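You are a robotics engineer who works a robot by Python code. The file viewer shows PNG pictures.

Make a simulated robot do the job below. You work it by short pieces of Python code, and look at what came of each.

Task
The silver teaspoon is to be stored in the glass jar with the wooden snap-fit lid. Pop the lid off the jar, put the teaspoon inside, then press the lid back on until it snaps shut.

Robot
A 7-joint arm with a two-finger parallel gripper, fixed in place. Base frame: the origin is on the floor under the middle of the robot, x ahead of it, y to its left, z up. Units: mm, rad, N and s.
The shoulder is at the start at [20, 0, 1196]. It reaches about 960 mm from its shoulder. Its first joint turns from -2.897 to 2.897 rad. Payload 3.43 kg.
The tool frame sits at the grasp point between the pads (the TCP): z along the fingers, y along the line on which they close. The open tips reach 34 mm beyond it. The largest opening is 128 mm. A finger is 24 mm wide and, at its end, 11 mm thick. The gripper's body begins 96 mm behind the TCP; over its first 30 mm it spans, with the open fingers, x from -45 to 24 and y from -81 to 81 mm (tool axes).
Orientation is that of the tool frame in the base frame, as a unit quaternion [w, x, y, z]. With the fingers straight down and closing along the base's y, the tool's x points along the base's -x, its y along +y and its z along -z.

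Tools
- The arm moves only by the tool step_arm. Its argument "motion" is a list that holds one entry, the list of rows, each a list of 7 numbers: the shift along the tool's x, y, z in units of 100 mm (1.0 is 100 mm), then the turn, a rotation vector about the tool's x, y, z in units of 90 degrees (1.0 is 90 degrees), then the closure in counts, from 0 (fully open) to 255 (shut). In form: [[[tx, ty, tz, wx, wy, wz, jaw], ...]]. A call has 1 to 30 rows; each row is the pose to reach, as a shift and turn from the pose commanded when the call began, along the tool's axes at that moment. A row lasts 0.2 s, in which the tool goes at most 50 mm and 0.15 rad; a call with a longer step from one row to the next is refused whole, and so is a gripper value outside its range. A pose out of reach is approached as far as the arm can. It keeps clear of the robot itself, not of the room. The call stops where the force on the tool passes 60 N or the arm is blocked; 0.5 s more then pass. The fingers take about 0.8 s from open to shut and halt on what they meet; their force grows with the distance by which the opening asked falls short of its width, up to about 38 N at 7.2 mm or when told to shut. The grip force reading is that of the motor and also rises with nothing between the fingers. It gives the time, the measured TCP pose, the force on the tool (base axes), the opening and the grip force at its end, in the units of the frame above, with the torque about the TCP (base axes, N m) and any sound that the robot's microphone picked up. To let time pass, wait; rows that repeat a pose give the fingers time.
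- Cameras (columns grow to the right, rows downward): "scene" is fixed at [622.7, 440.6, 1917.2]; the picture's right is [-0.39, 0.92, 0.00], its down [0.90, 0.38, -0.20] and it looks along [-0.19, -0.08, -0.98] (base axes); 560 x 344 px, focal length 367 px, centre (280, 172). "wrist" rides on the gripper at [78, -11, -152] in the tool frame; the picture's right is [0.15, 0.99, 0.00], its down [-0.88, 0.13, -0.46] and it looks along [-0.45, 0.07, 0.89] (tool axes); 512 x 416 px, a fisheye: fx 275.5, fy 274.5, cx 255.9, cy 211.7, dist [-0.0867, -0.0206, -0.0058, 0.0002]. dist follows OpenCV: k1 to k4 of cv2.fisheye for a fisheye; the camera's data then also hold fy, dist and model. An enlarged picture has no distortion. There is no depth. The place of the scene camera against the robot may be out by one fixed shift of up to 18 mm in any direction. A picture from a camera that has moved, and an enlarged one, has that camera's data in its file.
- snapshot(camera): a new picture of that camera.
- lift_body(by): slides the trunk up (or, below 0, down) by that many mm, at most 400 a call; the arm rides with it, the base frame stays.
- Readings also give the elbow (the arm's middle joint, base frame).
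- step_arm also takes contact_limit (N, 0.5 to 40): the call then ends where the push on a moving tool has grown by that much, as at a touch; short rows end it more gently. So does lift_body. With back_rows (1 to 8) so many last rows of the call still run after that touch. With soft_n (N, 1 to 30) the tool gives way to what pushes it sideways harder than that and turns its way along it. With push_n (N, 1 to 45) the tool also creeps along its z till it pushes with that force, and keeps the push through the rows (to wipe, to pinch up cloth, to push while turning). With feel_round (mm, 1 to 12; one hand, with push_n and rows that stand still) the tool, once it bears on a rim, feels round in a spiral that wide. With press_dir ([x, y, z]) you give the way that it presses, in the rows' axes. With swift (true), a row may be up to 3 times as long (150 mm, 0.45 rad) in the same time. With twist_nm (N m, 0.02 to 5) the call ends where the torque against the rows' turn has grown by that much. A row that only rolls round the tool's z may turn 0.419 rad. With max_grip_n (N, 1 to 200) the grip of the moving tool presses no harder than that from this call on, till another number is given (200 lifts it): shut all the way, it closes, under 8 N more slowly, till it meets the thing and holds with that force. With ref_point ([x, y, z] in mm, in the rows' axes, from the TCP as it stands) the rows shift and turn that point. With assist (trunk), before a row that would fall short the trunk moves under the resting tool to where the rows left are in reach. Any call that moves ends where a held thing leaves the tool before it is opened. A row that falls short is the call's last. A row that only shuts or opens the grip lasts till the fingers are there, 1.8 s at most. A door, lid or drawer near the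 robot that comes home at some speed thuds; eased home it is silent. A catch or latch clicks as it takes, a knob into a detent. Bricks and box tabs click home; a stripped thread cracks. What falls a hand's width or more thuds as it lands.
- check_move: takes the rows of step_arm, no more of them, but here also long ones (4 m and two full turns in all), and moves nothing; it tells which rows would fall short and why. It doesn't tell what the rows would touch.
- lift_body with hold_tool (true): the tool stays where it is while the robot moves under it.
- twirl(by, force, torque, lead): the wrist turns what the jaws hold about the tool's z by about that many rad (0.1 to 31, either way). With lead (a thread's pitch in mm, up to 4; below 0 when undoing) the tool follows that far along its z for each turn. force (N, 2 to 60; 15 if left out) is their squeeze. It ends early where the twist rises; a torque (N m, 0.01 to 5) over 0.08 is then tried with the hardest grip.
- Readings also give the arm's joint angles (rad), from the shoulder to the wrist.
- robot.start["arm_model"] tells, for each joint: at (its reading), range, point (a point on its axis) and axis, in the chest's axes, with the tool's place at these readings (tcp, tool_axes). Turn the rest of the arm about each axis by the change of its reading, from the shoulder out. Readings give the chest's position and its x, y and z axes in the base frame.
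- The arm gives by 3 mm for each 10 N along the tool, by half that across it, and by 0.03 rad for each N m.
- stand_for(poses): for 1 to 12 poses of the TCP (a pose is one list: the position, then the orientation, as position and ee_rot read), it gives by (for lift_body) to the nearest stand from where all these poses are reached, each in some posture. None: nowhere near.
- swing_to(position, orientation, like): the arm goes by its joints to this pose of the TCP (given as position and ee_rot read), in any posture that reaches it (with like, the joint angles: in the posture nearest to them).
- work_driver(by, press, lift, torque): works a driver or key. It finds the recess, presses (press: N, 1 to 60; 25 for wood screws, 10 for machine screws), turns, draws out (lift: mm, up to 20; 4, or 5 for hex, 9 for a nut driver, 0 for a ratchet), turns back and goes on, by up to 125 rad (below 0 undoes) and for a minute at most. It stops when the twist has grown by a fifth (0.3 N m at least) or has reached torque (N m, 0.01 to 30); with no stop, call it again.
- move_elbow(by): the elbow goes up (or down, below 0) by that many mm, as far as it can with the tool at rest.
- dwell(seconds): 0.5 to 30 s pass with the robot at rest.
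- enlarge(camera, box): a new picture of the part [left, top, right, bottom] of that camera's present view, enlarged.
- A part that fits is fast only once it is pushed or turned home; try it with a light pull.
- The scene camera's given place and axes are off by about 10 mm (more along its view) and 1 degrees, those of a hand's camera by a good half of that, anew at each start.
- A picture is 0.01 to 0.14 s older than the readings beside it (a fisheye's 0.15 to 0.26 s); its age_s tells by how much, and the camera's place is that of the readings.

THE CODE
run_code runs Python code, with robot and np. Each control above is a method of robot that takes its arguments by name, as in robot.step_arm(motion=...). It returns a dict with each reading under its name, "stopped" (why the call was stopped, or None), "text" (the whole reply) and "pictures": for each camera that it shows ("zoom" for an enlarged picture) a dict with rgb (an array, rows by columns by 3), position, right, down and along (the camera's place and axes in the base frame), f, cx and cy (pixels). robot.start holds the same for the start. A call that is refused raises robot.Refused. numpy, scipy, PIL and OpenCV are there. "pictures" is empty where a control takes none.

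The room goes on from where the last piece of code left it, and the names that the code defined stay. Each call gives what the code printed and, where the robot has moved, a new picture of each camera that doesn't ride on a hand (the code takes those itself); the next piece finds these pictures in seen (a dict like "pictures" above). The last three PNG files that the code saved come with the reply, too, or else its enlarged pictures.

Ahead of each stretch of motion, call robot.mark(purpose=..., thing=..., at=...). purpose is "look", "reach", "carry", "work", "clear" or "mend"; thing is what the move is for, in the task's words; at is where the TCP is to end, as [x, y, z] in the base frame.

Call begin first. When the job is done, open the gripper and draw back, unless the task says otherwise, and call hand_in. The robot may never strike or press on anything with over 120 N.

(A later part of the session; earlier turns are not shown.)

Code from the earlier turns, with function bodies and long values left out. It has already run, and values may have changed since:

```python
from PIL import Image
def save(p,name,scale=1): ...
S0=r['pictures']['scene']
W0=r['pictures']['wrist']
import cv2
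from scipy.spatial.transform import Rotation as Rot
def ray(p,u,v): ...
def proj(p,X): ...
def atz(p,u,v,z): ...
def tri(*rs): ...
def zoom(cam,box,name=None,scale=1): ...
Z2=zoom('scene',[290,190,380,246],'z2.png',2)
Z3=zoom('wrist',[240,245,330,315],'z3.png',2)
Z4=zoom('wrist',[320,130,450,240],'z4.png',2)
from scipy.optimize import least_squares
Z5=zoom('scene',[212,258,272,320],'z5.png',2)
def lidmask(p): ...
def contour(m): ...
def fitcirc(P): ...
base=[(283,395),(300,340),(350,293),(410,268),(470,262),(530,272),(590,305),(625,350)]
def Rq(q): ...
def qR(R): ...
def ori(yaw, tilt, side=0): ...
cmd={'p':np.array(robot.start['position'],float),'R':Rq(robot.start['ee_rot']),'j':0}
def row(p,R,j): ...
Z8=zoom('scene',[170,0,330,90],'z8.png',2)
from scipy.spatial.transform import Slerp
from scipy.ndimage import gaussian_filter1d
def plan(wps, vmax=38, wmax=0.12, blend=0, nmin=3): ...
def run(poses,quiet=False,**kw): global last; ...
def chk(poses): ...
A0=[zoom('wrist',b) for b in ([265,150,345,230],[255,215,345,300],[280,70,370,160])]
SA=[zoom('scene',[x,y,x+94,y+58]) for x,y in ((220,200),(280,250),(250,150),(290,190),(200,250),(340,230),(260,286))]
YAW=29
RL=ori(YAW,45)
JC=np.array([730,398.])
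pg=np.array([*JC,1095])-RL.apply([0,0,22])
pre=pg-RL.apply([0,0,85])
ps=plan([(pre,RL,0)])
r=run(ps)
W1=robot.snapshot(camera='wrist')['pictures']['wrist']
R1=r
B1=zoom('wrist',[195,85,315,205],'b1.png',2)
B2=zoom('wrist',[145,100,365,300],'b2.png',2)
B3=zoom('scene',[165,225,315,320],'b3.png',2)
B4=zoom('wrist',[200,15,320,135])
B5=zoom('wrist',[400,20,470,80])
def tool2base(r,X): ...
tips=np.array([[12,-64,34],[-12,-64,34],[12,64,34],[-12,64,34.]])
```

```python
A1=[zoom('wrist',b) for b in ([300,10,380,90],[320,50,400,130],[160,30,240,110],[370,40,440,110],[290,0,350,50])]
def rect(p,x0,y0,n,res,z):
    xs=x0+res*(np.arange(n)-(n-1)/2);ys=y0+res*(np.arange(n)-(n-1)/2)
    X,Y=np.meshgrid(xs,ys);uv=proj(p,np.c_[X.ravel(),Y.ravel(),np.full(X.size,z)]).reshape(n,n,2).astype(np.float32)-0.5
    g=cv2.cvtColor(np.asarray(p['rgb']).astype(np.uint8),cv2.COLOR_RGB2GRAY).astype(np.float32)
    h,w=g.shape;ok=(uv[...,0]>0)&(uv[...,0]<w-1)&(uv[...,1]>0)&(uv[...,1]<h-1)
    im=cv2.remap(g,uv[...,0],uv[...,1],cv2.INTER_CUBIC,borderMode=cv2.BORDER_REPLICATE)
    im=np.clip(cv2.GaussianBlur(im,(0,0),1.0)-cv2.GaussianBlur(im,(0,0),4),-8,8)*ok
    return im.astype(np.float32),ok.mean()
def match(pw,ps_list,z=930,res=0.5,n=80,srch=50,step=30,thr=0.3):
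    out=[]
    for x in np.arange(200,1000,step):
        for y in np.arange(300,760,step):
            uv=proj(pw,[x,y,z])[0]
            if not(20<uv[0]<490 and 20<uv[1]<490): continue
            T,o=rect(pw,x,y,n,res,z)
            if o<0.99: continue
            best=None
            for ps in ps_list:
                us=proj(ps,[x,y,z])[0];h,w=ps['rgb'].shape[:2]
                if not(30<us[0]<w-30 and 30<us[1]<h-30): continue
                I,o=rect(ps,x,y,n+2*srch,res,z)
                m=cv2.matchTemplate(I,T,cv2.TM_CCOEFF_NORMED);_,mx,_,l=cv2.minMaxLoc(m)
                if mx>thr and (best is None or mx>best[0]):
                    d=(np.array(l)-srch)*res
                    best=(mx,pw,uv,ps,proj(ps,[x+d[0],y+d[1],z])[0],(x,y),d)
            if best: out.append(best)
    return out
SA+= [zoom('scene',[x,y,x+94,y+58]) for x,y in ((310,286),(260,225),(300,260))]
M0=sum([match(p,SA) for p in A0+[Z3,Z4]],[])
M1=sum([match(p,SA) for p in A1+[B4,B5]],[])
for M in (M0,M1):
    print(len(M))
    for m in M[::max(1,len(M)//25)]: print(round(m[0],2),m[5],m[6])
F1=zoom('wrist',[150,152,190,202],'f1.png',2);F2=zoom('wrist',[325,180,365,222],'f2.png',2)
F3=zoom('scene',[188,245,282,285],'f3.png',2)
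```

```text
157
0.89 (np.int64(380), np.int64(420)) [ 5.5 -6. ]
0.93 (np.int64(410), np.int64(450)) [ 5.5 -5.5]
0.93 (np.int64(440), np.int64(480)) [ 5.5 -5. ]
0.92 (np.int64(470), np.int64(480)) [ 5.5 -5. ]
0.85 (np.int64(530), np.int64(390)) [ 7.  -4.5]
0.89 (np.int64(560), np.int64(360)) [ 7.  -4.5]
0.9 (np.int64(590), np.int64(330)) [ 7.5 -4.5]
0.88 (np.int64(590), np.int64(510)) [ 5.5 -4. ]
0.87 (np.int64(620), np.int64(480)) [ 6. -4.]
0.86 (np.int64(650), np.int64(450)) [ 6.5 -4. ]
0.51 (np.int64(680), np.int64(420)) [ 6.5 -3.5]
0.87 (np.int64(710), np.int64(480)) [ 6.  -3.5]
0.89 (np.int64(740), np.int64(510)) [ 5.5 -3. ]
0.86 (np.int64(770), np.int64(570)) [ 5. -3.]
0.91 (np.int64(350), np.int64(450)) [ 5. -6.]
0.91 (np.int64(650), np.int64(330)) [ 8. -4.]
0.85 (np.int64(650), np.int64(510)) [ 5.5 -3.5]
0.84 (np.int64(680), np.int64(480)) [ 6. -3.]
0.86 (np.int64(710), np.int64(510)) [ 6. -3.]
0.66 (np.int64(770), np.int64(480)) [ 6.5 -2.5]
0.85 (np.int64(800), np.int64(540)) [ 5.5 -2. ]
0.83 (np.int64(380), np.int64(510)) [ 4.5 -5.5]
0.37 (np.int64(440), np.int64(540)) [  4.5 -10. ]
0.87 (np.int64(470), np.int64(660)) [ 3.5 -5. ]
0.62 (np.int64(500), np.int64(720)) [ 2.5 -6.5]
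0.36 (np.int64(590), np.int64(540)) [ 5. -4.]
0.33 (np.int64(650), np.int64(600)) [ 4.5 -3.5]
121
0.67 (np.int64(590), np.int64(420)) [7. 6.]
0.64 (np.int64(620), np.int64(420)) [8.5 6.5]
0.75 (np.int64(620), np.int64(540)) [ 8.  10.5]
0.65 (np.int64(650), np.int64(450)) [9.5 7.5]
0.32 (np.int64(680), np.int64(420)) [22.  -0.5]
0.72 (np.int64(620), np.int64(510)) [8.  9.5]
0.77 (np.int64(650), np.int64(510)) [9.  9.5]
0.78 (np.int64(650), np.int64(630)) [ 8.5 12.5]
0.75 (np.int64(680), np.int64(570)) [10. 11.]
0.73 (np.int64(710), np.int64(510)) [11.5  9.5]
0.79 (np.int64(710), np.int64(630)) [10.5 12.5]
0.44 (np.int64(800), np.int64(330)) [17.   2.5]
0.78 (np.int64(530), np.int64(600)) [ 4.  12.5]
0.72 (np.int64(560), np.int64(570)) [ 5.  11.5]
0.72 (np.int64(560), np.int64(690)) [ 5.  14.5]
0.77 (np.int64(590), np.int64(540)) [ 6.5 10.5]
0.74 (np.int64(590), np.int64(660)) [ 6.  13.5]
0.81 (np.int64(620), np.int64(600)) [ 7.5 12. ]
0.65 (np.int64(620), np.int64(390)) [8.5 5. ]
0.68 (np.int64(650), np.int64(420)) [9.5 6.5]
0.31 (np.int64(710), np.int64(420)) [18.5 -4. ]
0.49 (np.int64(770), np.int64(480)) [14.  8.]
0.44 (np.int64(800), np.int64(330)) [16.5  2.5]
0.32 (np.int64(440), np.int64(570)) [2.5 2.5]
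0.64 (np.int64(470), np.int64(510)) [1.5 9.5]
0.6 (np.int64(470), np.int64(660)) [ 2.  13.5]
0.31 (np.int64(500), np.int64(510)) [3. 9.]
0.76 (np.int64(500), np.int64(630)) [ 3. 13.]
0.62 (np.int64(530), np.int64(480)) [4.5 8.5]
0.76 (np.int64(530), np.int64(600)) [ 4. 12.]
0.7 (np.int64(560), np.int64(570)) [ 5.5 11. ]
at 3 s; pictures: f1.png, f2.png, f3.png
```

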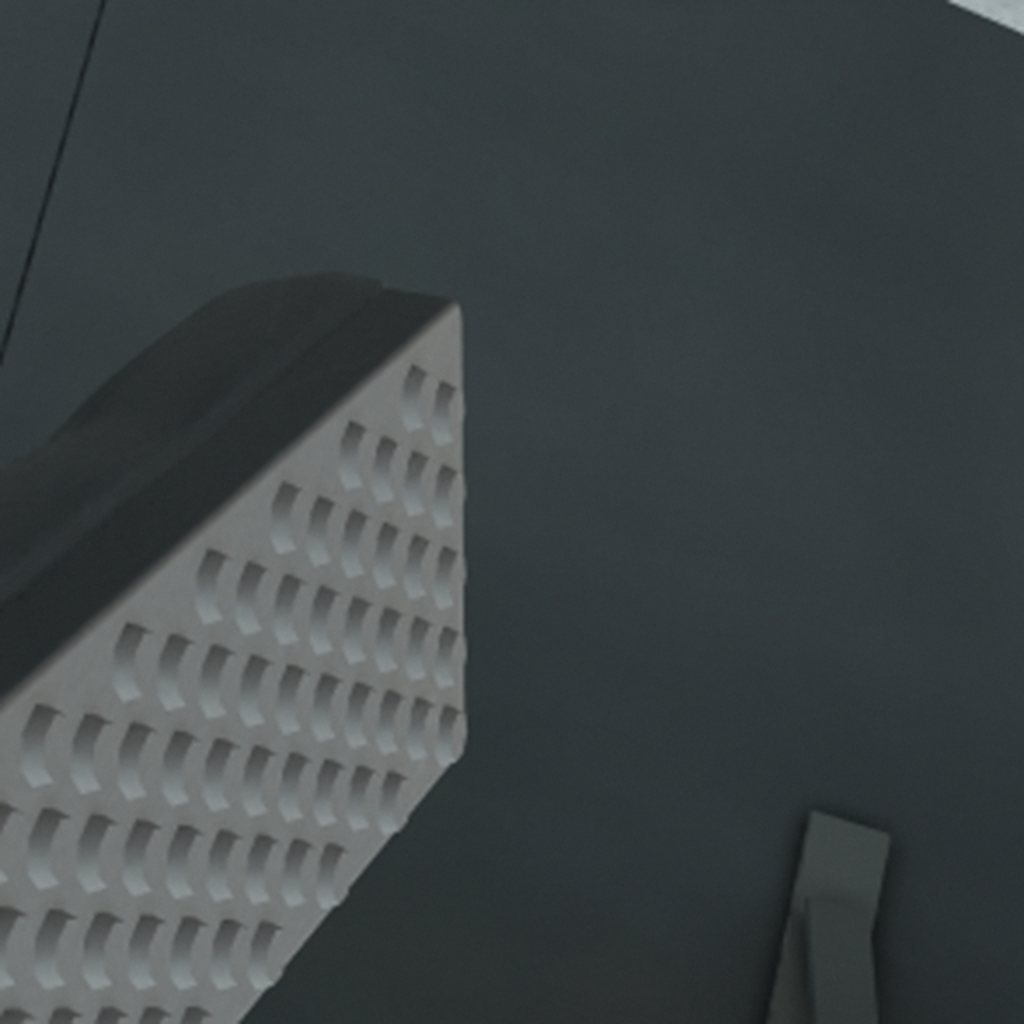

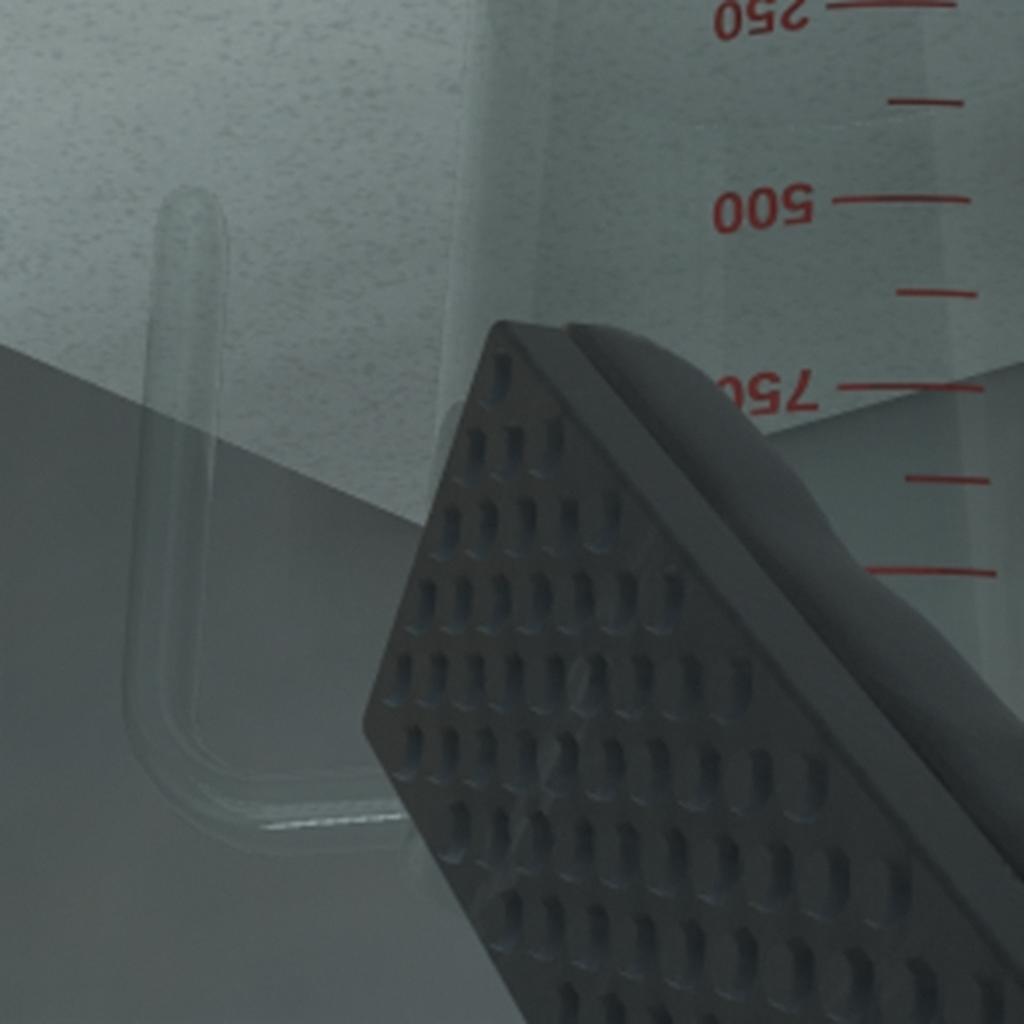

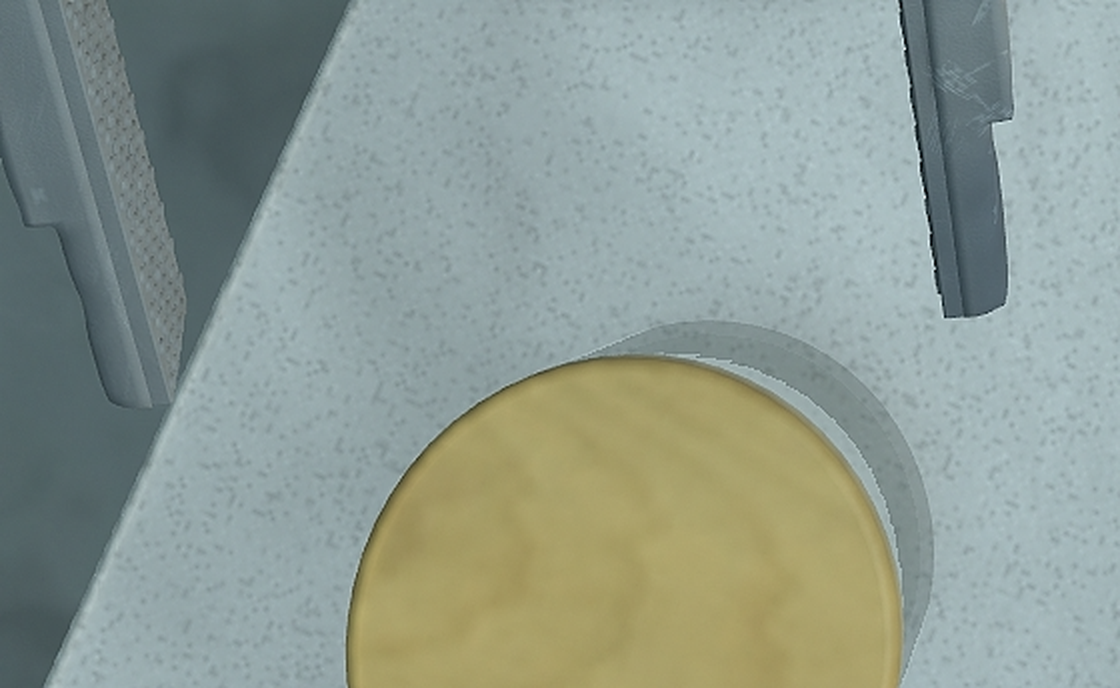

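```python
def camR(p):
    M=np.c_[p['right'],p['down'],p['along']];U,_,V=np.linalg.svd(M);return U@V
def cor(p,e):
    q=dict(p);M=camR(p);q['position']=np.array(p['position'])+M@e[:3];M=M@Rot.from_rotvec(e[3:6]/1000).as_matrix()
    q['right'],q['down'],q['along']=M.T;return q
fw=[(F1,(461,297),(1,-1)),(F1,(464,753),(-1,-1)),(F2,(499,318),(1,1)),(F2,(363,730),(-1,1))]
fs=[(R1,F3,(170,405),(-1,-1),0),(R1,F3,(944,317),(-1,1),0),(R1,F3,(186,310),(1,-1),0),(robot.start,Z8,(308,183),(-1,-1),0),(robot.start,Z8,(794,371),(-1,1),0),(robot.start,Z8,(344,108),(1,-1),0)]
MM=[[m for m in M0 if m[0]>0.6][::2],[m for m in M1 if m[0]>0.55]]
def res(x):
    es,ew,zt,hs,tz,hw=x[:6],x[6:12],x[12],x[13],x[14],x[15];o=[]
    for i,M in enumerate(MM):
        ep=x[16+6*i:22+6*i]
        for _,pw,uv,ps,us,_,_ in M:
            o+=list((atz(cor(pw,ew+ep),*uv,zt)-atz(cor(ps,es),*us,zt))[:2]/0.4)
        o+=list(ep[:3]/0.4)+list(ep[3:]/1.0)
    for r_ in (R1,):
        for p,uv,(sx,sy) in fw:
            o+=list((proj(cor(p,ew),tool2base(r_,[sx*hw,sy*hs,tz]))[0]-np.array(uv)/2)/p['f']*200/0.5)
    for r_,p,uv,(sx,sy),_ in fs:
        o+=list((proj(cor(p,es),tool2base(r_,[sx*hw,sy*(hs-64+r_['gripper_width']/2),tz]))[0]-np.array(uv)/2)/p['f']*700/0.7)
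    o+=list(es[:3]/12)+list(es[3:]/15)+list(ew[:3]/5)+list(ew[3:]/9)+[(hs-65)/1.5,(tz-34)/0.7,(hw-12)/0.7]
    return np.array(o)
x0=np.r_[np.zeros(12),930,65,34,12,np.zeros(12)]
sol=least_squares(res,x0,loss='soft_l1');X=sol.x
print(X,np.sqrt(np.mean(sol.fun**2)));print(np.sqrt(np.diag(np.linalg.inv(sol.jac.T@sol.jac))));print(sol.fun[-35:])
ES,EW,ZT=X[:6],X[6:12],X[12]
cS=contour(lidmask(Z5))+0.5
cW=contour(lidmask(B1))+0.5
far=cW[cW[:,1]>310+ (cW[:,0]-65)*0.11]
for z in (1085,1090,1095,1100,1105):
    print(z,fitcirc(np.array([atz(cor(Z5,ES),u,v,z) for u,v in cS[::5]])),fitcirc(np.array([atz(cor(B1,EW+X[22:28]),u,v,z) for u,v in far[::5]])))
```

```text
[  1.571   4.61    7.006  -1.485   4.484   5.144   3.009   1.496   8.445
   5.019  -5.541  -5.294 910.405  64.92   34.178  11.758  -0.16   -0.408
  -0.382  -1.252  -0.61   -0.555   0.009   0.251   0.142   2.974   0.252
   0.501] 1.0831933654362895
[1.466 2.28  1.057 2.8   1.852 1.202 0.368 0.584 0.813 2.04  1.288 1.237
 1.395 0.278 0.692 0.244 0.407 0.558 0.555 1.859 1.021 0.958 0.341 0.483
 0.407 2.068 0.887 0.923]
[ 0.407  0.713  0.484 -0.302 -0.366  0.076 -0.009 -0.153  0.554  0.798
  0.566  1.149 -0.01  -1.556 -1.836 -0.536  0.334 -0.15  -0.21  -2.189
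  0.131  0.384  0.584 -0.099  0.299  0.343  0.602  0.299  1.689  0.558
 -0.616 -0.588 -0.054  0.254 -0.345]
1085 (array([738.378, 401.578]), np.float64(50.042169814442225), np.float64(0.19686958437940313)) (array([745.389, 405.999]), np.float64(50.63841232690231), np.float64(0.2245401619572674))
1090 (array([737.69 , 401.831]), np.float64(49.73866344422633), np.float64(0.19567556794925978)) (array([737.604, 401.371]), np.float64(48.78221199554557), np.float64(0.2163094235933656))
1095 (array([737.001, 402.084]), np.float64(49.435157074022854), np.float64(0.19448155151911392)) (array([729.819, 396.743]), np.float64(46.92601166420069), np.float64(0.2080786852294722))
1100 (array([736.313, 402.336]), np.float64(49.13165070380893), np.float64(0.19328753508897248)) (array([722.033, 392.115]), np.float64(45.06981133285427), np.float64(0.1998479468655626))
1105 (array([735.625, 402.589]), np.float64(48.82814433362161), np.float64(0.19209351865882776)) (array([714.248, 387.487]), np.float64(43.213611001503764), np.float64(0.19161720850166838))
at 3 s; pictures: none, as the robot has not moved
```

```python
JC=np.array([737.7,401.6]);E1=EW+X[22:28];b1=cor(B1,E1)
low=[(160,465),(185,428),(215,404),(260,380),(320,360),(400,346),(490,343),(560,350),(620,361),(690,381),(760,413),(830,462),(870,503),(893,545)]
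plug=[(215,396),(250,360),(300,333),(370,308),(440,297),(500,296),(560,301),(620,313),(700,341),(770,380),(830,428),(860,475)]
for z in (1072,1074,1076,1078): print('low',z,fitcirc(np.array([atz(b1,u/2,v/2,z) for u,v in low])))
for z in (1060,1063,1066,1069): print('plug',z,fitcirc(np.array([atz(b1,u/2,v/2,z) for u,v in plug])))
def side(p,u,v):
    o,d=ray(p,u,v);dd=d[:2]/np.linalg.norm(d[:2]);t=(JC-o[:2])@dd/np.linalg.norm(d[:2])
    w=JC-o[:2]
    return round(float(dd[0]*w[1]-dd[1]*w[0]),1),round(float(o[2]+t*d[2]),1)
for uv in [(155,460),(205,215),(246,5),(906,545),(922,280),(935,5),(187,420),(268,5),(889,500),(914,100),(130,590),(146,500),(904,590),(900,680)]: print(uv,side(b1,uv[0]/2,uv[1]/2))
print('base',fitcirc(np.array([atz(cor(Z3,EW+X[16:22]),u/2,v/2,ZT) for u,v in base])))
print('handle end',tri(ray(cor(Z2,ES),313/2,595/2),ray(cor(Z4,EW+X[16:22]),102/2,789/2)))
print('bowl tip',tri(ray(cor(Z2,ES),706/2,95/2),ray(cor(Z4,EW+X[16:22]),274/2,567/2)))
save(B4,'b4.png',2);save(B5,'b5.png',2)
```

```text
low 1072 (array([742.601, 404.225]), np.float64(50.607842969448974), np.float64(0.10401808514879575))
low 1074 (array([739.796, 402.559]), np.float64(49.93037728470798), np.float64(0.10262563925213321))
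low 1076 (array([736.99 , 400.892]), np.float64(49.25291159995963), np.float64(0.10123319335548908))
low 1078 (array([734.184, 399.226]), np.float64(48.575445915215916), np.float64(0.09984074745883233))
plug 1060 (array([745.145, 405.767]), np.float64(46.59931285678591), np.float64(0.16820728425519524))
plug 1063 (array([741.202, 403.424]), np.float64(45.733172944355644), np.float64(0.1650808209338218))
plug 1066 (array([737.259, 401.082]), np.float64(44.867033031956126), np.float64(0.16195435761237761))
plug 1069 (array([733.316, 398.739]), np.float64(44.00089311953691), np.float64(0.15882789429095362))
(155, 460) (49.8, 1070.0)
(205, 215) (49.4, 1031.3)
(246, 5) (49.4, 995.3)
(906, 545) (-49.4, 1067.8)
(922, 280) (-49.5, 1026.2)
(935, 5) (-49.2, 978.2)
(187, 420) (46.8, 1062.7)
(268, 5) (46.4, 993.6)
(889, 500) (-46.9, 1060.7)
(914, 100) (-47.0, 994.8)
(130, 590) (49.7, 1089.1)
(146, 500) (49.9, 1076.1)
(904, 590) (-49.5, 1074.5)
(900, 680) (-49.7, 1087.6)
base (array([738.856, 401.804]), np.float64(48.06662727203213), np.float64(0.20637938771780812))
handle end (array([564.699, 522.753, 912.283]), [0.2, 0.2])
bowl tip (array([430.455, 562.594, 922.142]), [0.5, 0.5])
at 3 s; pictures: b4.png, b5.png
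```

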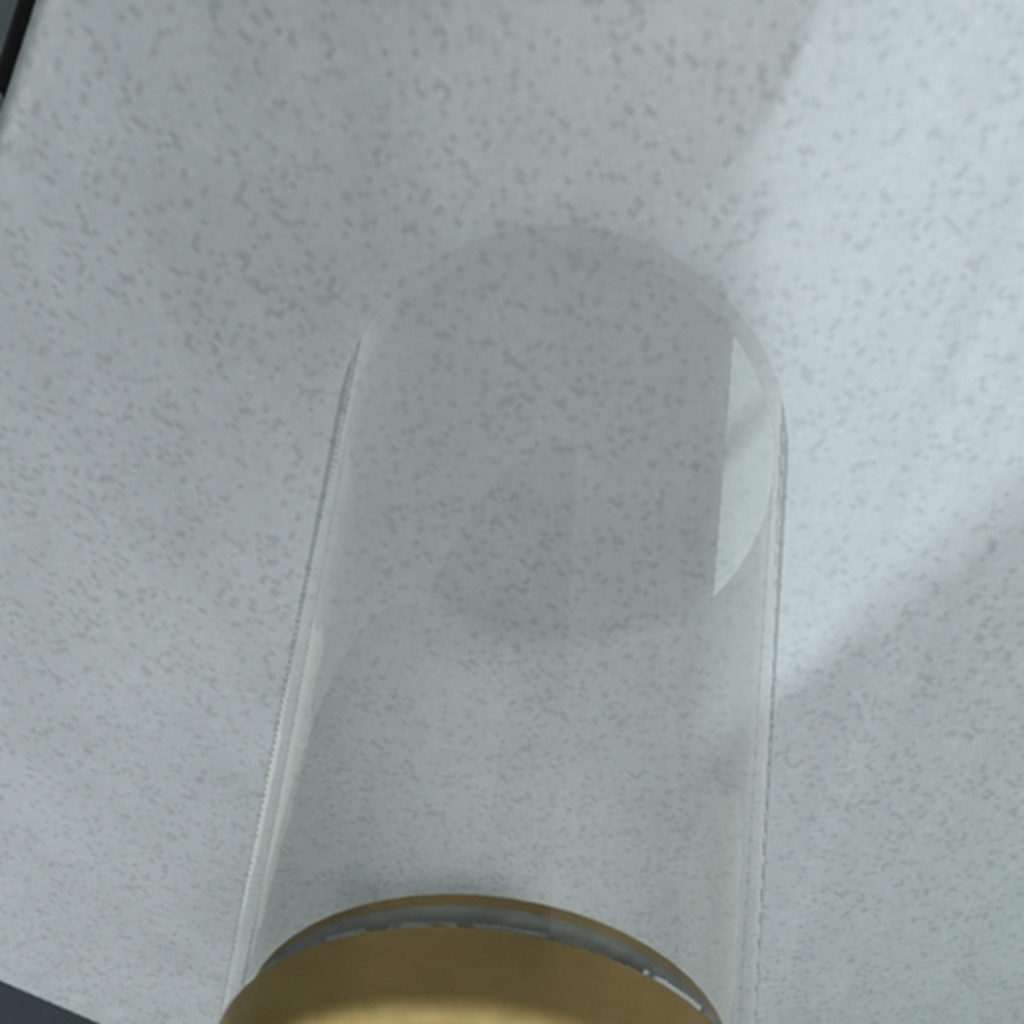

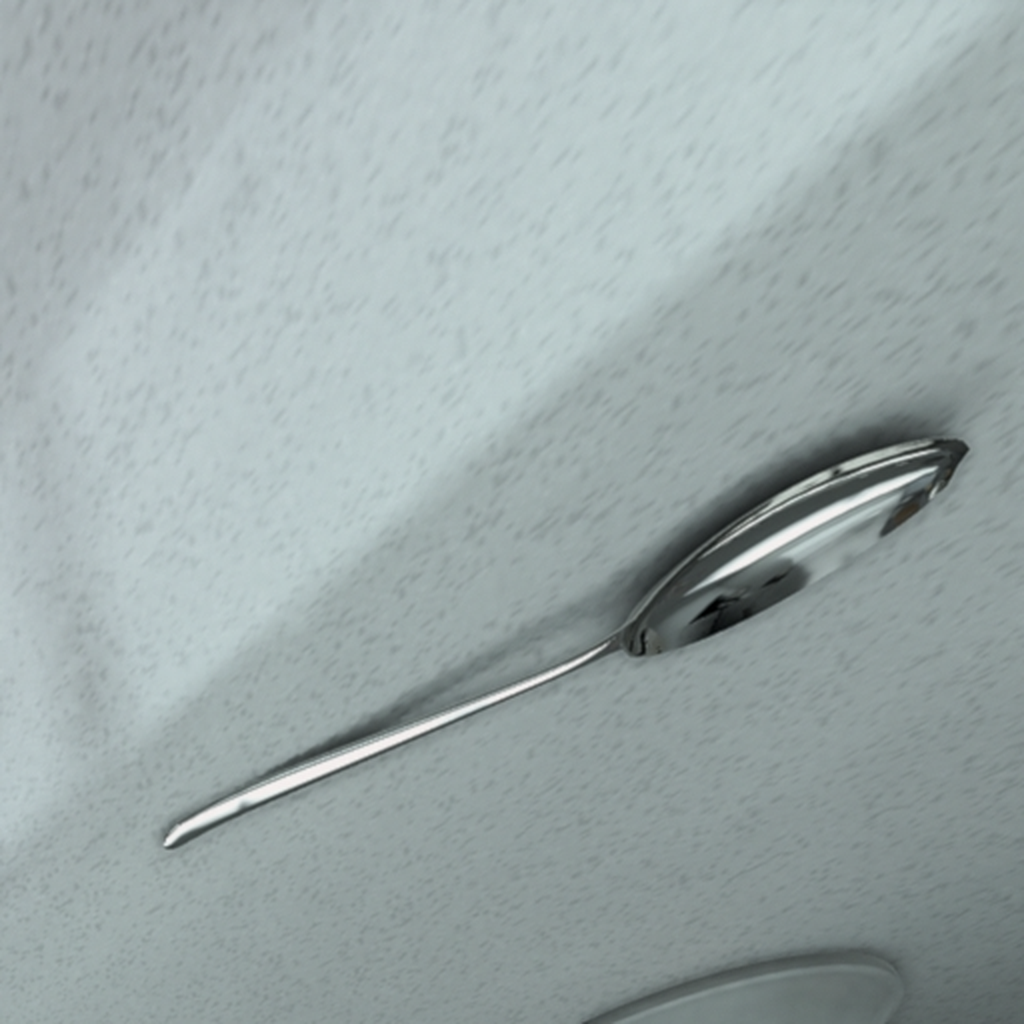

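```python
fwd=np.array([np.cos(np.radians(YAW)),np.sin(np.radians(YAW)),0]);lft=np.array([-fwd[1],fwd[0],0]);up=np.array([0,0,1.])
pg=np.array([*JC,1077.3])+0.5*fwd-RL.apply([12,0,34])
robot.mark(purpose='reach',thing='wooden lid',at=[float(x) for x in pg])
ps=plan([(pg,RL,24)],vmax=25);print(len(ps),chk(ps))
R2=run(ps)
from PIL import ImageDraw
def circ(c,r,z,n=90):
    a=np.linspace(0,2*np.pi,n);return np.c_[c[0]+r*np.cos(a),c[1]+r*np.sin(a),np.full(n,z)]
def over(p,e,name,sets,scale=2):
    im=Image.fromarray(np.asarray(p['rgb']).astype(np.uint8));im=im.resize((im.width*scale,im.height*scale),Image.LANCZOS);d=ImageDraw.Draw(im)
    for P,col in sets:
        for u,v in proj(cor(p,e),P)*scale: d.ellipse([u-1.2,v-1.2,u+1.2,v+1.2],fill=col)
    im.save(name)
C1=zoom('wrist',[160,100,350,280]);C2=zoom('scene',[190,255,290,325])
dia=np.array([[*JC,z]+s*49.7*lft for s in(-1,1) for z in np.linspace(1075.4,1090,6)])
sets=[(circ(JC,49.7,1075.4),'red'),(circ(JC,49.2,1090),'blue'),(dia,'lime')]
over(C1,EW,'c1.png',sets);over(C2,ES,'c2.png',sets)
```

```text
6 every row is in reach
t: 5.0
position: [724.2, 395.7, 1109.8]
ee_rot: [0.369, -0.229, 0.896, 0.095]
wrist_force: [0.3, -0.3, 0.3]
wrist_torque: [0.02, 0.01, 0.01]
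gripper_width: 116.2
grip_force: 0.0
joint angles: [-0.511, 0.867, 0.007, 1.134, -0.035, 0.358, 0.038]
elbow: [279.8, 146.9, 1401.1]
joints allow a turn about the tool's z of: [3.665, -3.665]
trunk travel left (down, up): [-259.0, 65.0]
chest position: [-1.1, -0.2, 1196.3]
chest axes: [[1.0, 0.0, 0.0], [0.0, 1.0, 0.0], [0.0, 0.0, 1.0]]
  cmd [ 724.531  394.301 1109.827] err [-0.331  1.399 -0.027] rot err [-0.001  0.004 -0.005]
at 5 s; pictures: scene, c1.png, c2.png
```

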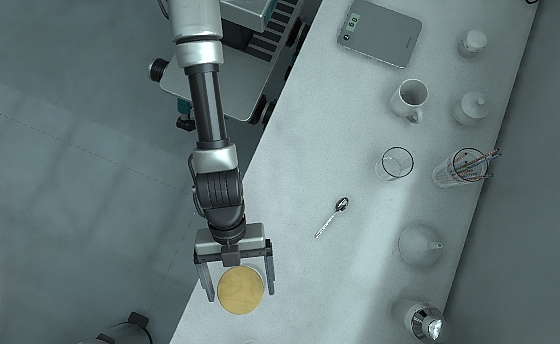

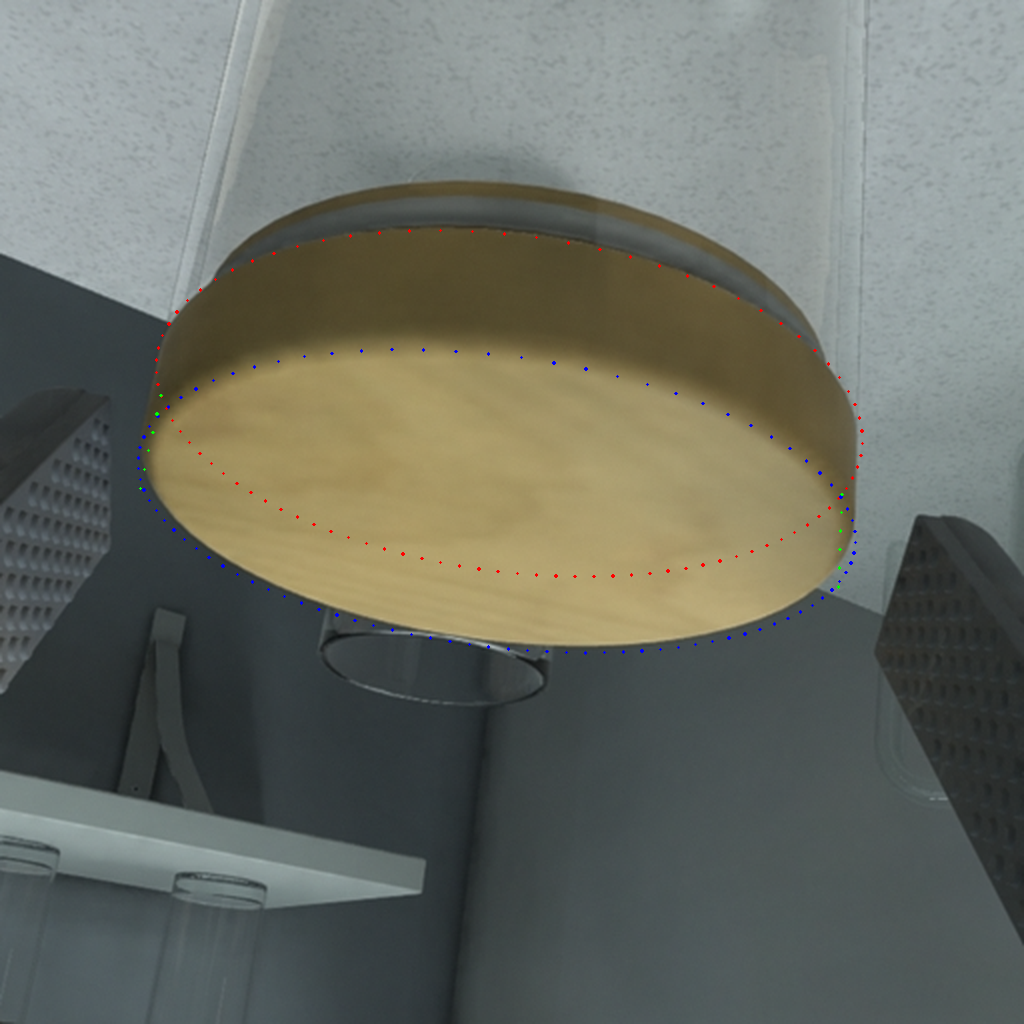

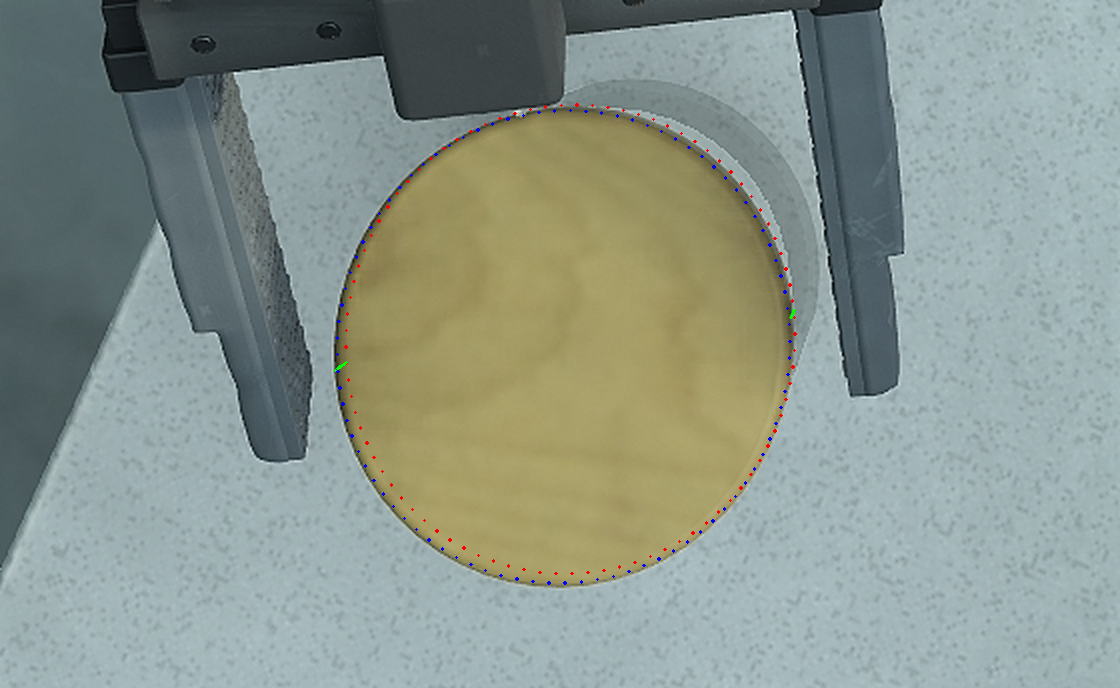

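```python
r=run([(pg,RL,j) for j in (42,54,64,78,100,100,100)])
RG=r
C3=zoom('wrist',[160,100,350,280],'c3.png',2)
robot.mark(purpose='work',thing='wooden lid',at=[float(x) for x in pg+up*6])
r=run([(pg+up*h,RL,100) for h in (1,2,3,4,5,6,6,6)])
C4=zoom('wrist',[160,100,350,280],'c4.png',2)
W2=robot.snapshot(camera='wrist')['pictures']['wrist'];over(W2,EW,'w2.png',[(circ(JC,49.4,1075.4),'red'),(circ(JC,48,ZT),'red')])
```

```text
t: 7.0
position: [724.6, 394.9, 1109.6]
ee_rot: [0.369, -0.232, 0.895, 0.096]
wrist_force: [0.6, -0.8, 0.2]
mean force: [0.29, -0.46, 0.07]
wrist_torque: [0.04, 0.01, -0.01]
gripper_width: 98.4
grip_force: 37.7
joint angles: [-0.503, 0.867, 0.017, 1.138, -0.035, 0.354, 0.028]
elbow: [280.0, 144.7, 1399.9]
joints allow a turn about the tool's z of: [3.665, -3.665]
trunk travel left (down, up): [-259.0, 65.0]
chest position: [-1.1, -0.2, 1196.3]
chest axes: [[1.0, 0.0, 0.0], [0.0, 1.0, 0.0001], [0.0, -0.0001, 1.0]]
  cmd [ 724.531  394.301 1109.827] err [ 0.069  0.599 -0.227] rot err [-0.001  0.003  0.001]
t: 8.7
position: [724.0, 395.9, 1114.0]
ee_rot: [0.37, -0.233, 0.894, 0.096]
wrist_force: [-0.2, -0.7, -0.3]
mean force: [-0.38, 0.1, -0.36]
wrist_torque: [0.01, -0.03, 0.01]
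gripper_width: 98.4
grip_force: 37.5
joint angles: [-0.504, 0.86, 0.016, 1.133, -0.035, 0.365, 0.028]
elbow: [281.2, 142.3, 1403.8]
joints allow a turn about the tool's z of: [3.665, -3.665]
trunk travel left (down, up): [-259.0, 65.0]
chest position: [-1.0, -0.2, 1196.3]
chest axes: [[1.0, 0.0, -0.0001], [0.0, 1.0, 0.0], [0.0001, 0.0, 1.0]]
heard: pop
  cmd [ 724.531  394.301 1115.827] err [-0.531  1.599 -1.827] rot err [-0.001  0.     0.003]
at 9 s; pictures: scene, c3.png, c4.png, w2.png
```

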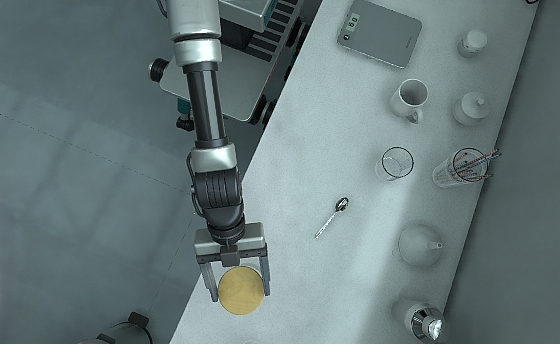

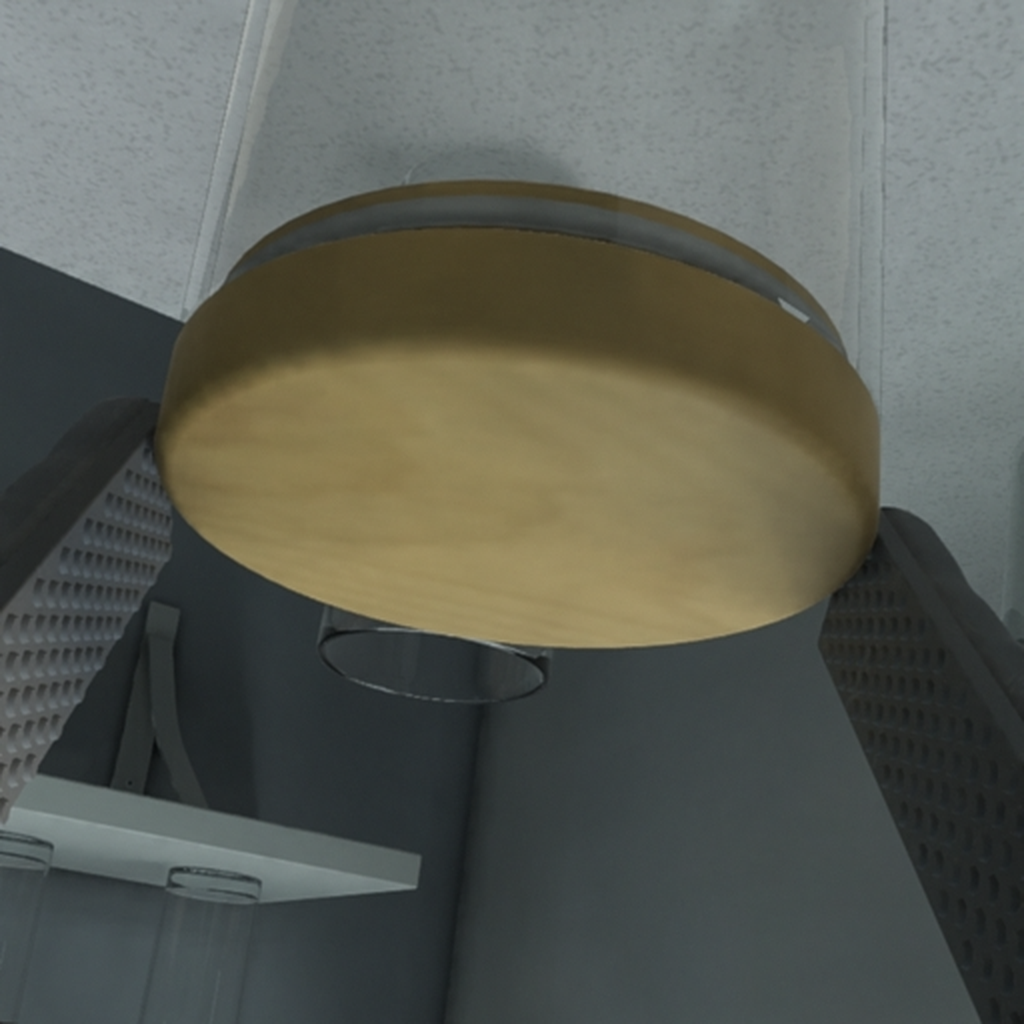

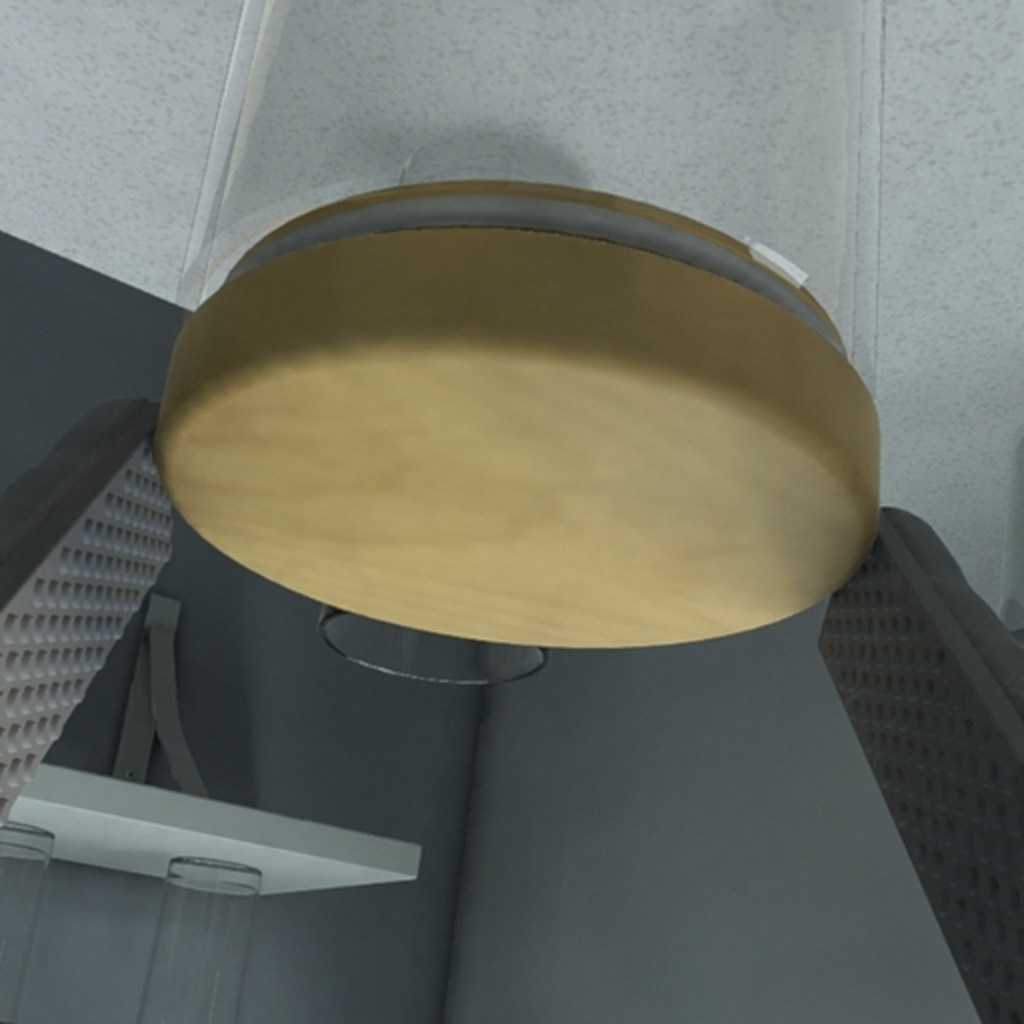

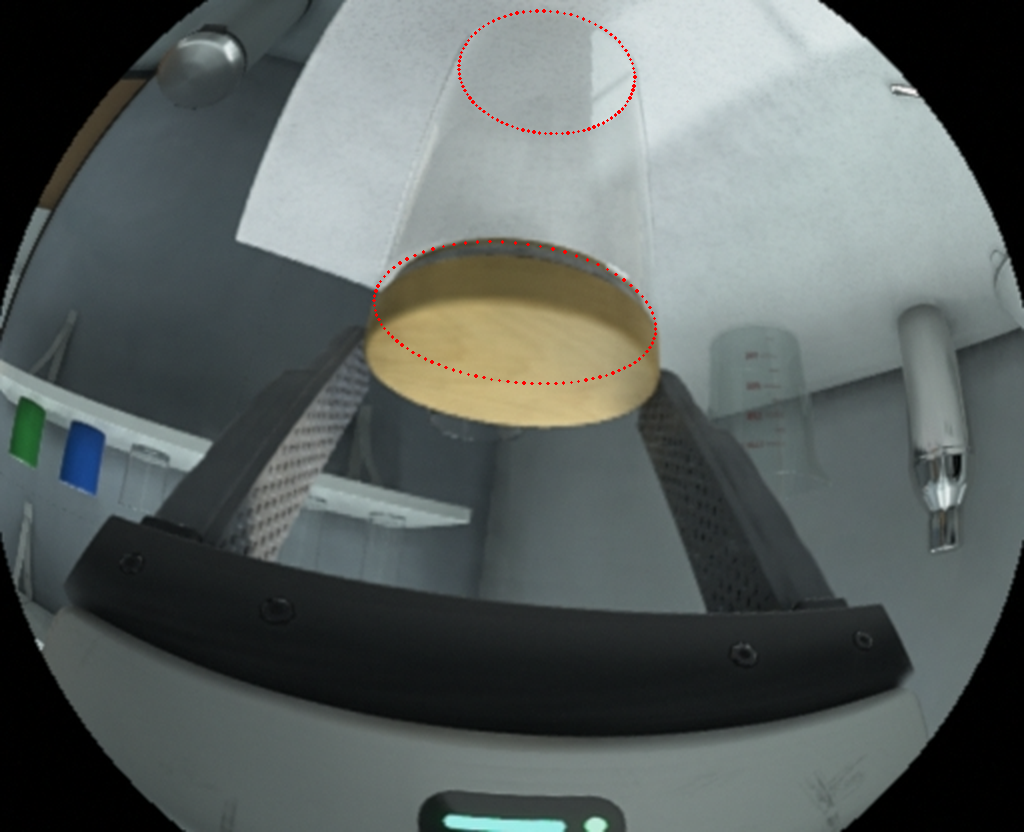

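```python
LC=np.array([598,378.]);pl=pg+np.array([*(LC-JC),0]);pl[2]=954.6
robot.mark(purpose='carry',thing='wooden lid',at=[float(x) for x in pl])
a=pg+up*38;b=pl.copy();b[2]=pg[2]+34
ps=plan([(a,RL,100),(b,RL,100),(pl+up*7,RL,100)],vmax=30,blend=0.55)
for p_,_,_ in ps: print(round(np.linalg.norm((p_-pg)[:2]),1),round(p_[2]-pg[2],1),end=' | ')
print(chk(ps))
r=run(ps)
if not r['stopped']:
    r=run([(pl+up*h,RL,100) for h in (5,3,1.5,0,-1.5,-3,-4.5)],contact_limit=3)
C5=zoom('wrist',[160,100,350,280],'c5.png',2)
C6=zoom('scene',[212,258,272,320],'c6.png',2)
```

```text
0.7 15.2 | 5.5 30.0 | 27.7 36.9 | 57.0 36.4 | 86.6 35.6 | 115.8 34.3 | 137.0 25.2 | 141.6 -0.0 | 141.7 -29.6 | 141.7 -59.2 | 141.7 -88.9 | 141.7 -118.6 | 141.7 -138.3 | 141.7 -148.2 | every row is in reach
t: 11.9
position: [584.7, 371.5, 962.0]
ee_rot: [0.37, -0.233, 0.894, 0.096]
wrist_force: [-0.3, -0.7, -0.2]
wrist_torque: [-0.02, 0.04, 0.01]
gripper_width: 98.4
grip_force: 38.0
joint angles: [-0.738, 0.819, -0.169, 1.778, -0.035, -0.227, 0.201]
elbow: [239.6, 191.5, 1416.0]
joints allow a turn about the tool's z of: [5.236, -5.411]
trunk travel left (down, up): [-259.0, 65.0]
chest position: [-1.1, -0.2, 1196.3]
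chest axes: [[1.0, 0.0, 0.0], [0.0, 1.0, -0.0001], [0.0, 0.0001, 1.0]]
  cmd [584.831 370.701 961.6  ] err [-0.131  0.799  0.4  ] rot err [-0.001  0.     0.003]
t: 13.6
position: [585.8, 372.4, 954.4]
ee_rot: [0.37, -0.232, 0.895, 0.096]
wrist_force: [-0.1, -0.2, 0.5]
wrist_torque: [0.03, 0.0, 0.0]
gripper_width: 98.4
grip_force: 38.0
joint angles: [-0.738, 0.833, -0.168, 1.775, -0.031, -0.236, 0.201]
elbow: [239.5, 190.6, 1412.0]
joints allow a turn about the tool's z of: [5.236, -5.411]
trunk travel left (down, up): [-260.0, 65.0]
chest position: [-1.1, -0.2, 1196.2]
chest axes: [[1.0, 0.0, 0.0], [0.0, 1.0, 0.0], [0.0, 0.0, 1.0]]
stopped in row 6: the force on the tool changed by as much as was asked; the commanded pose now lies on the row's line, as far along as the tool got
  cmd [585.8 372.4 954.4] err [0. 0. 0.] rot err [0. 0. 0.]
at 14 s; pictures: scene, c5.png, c6.png
```

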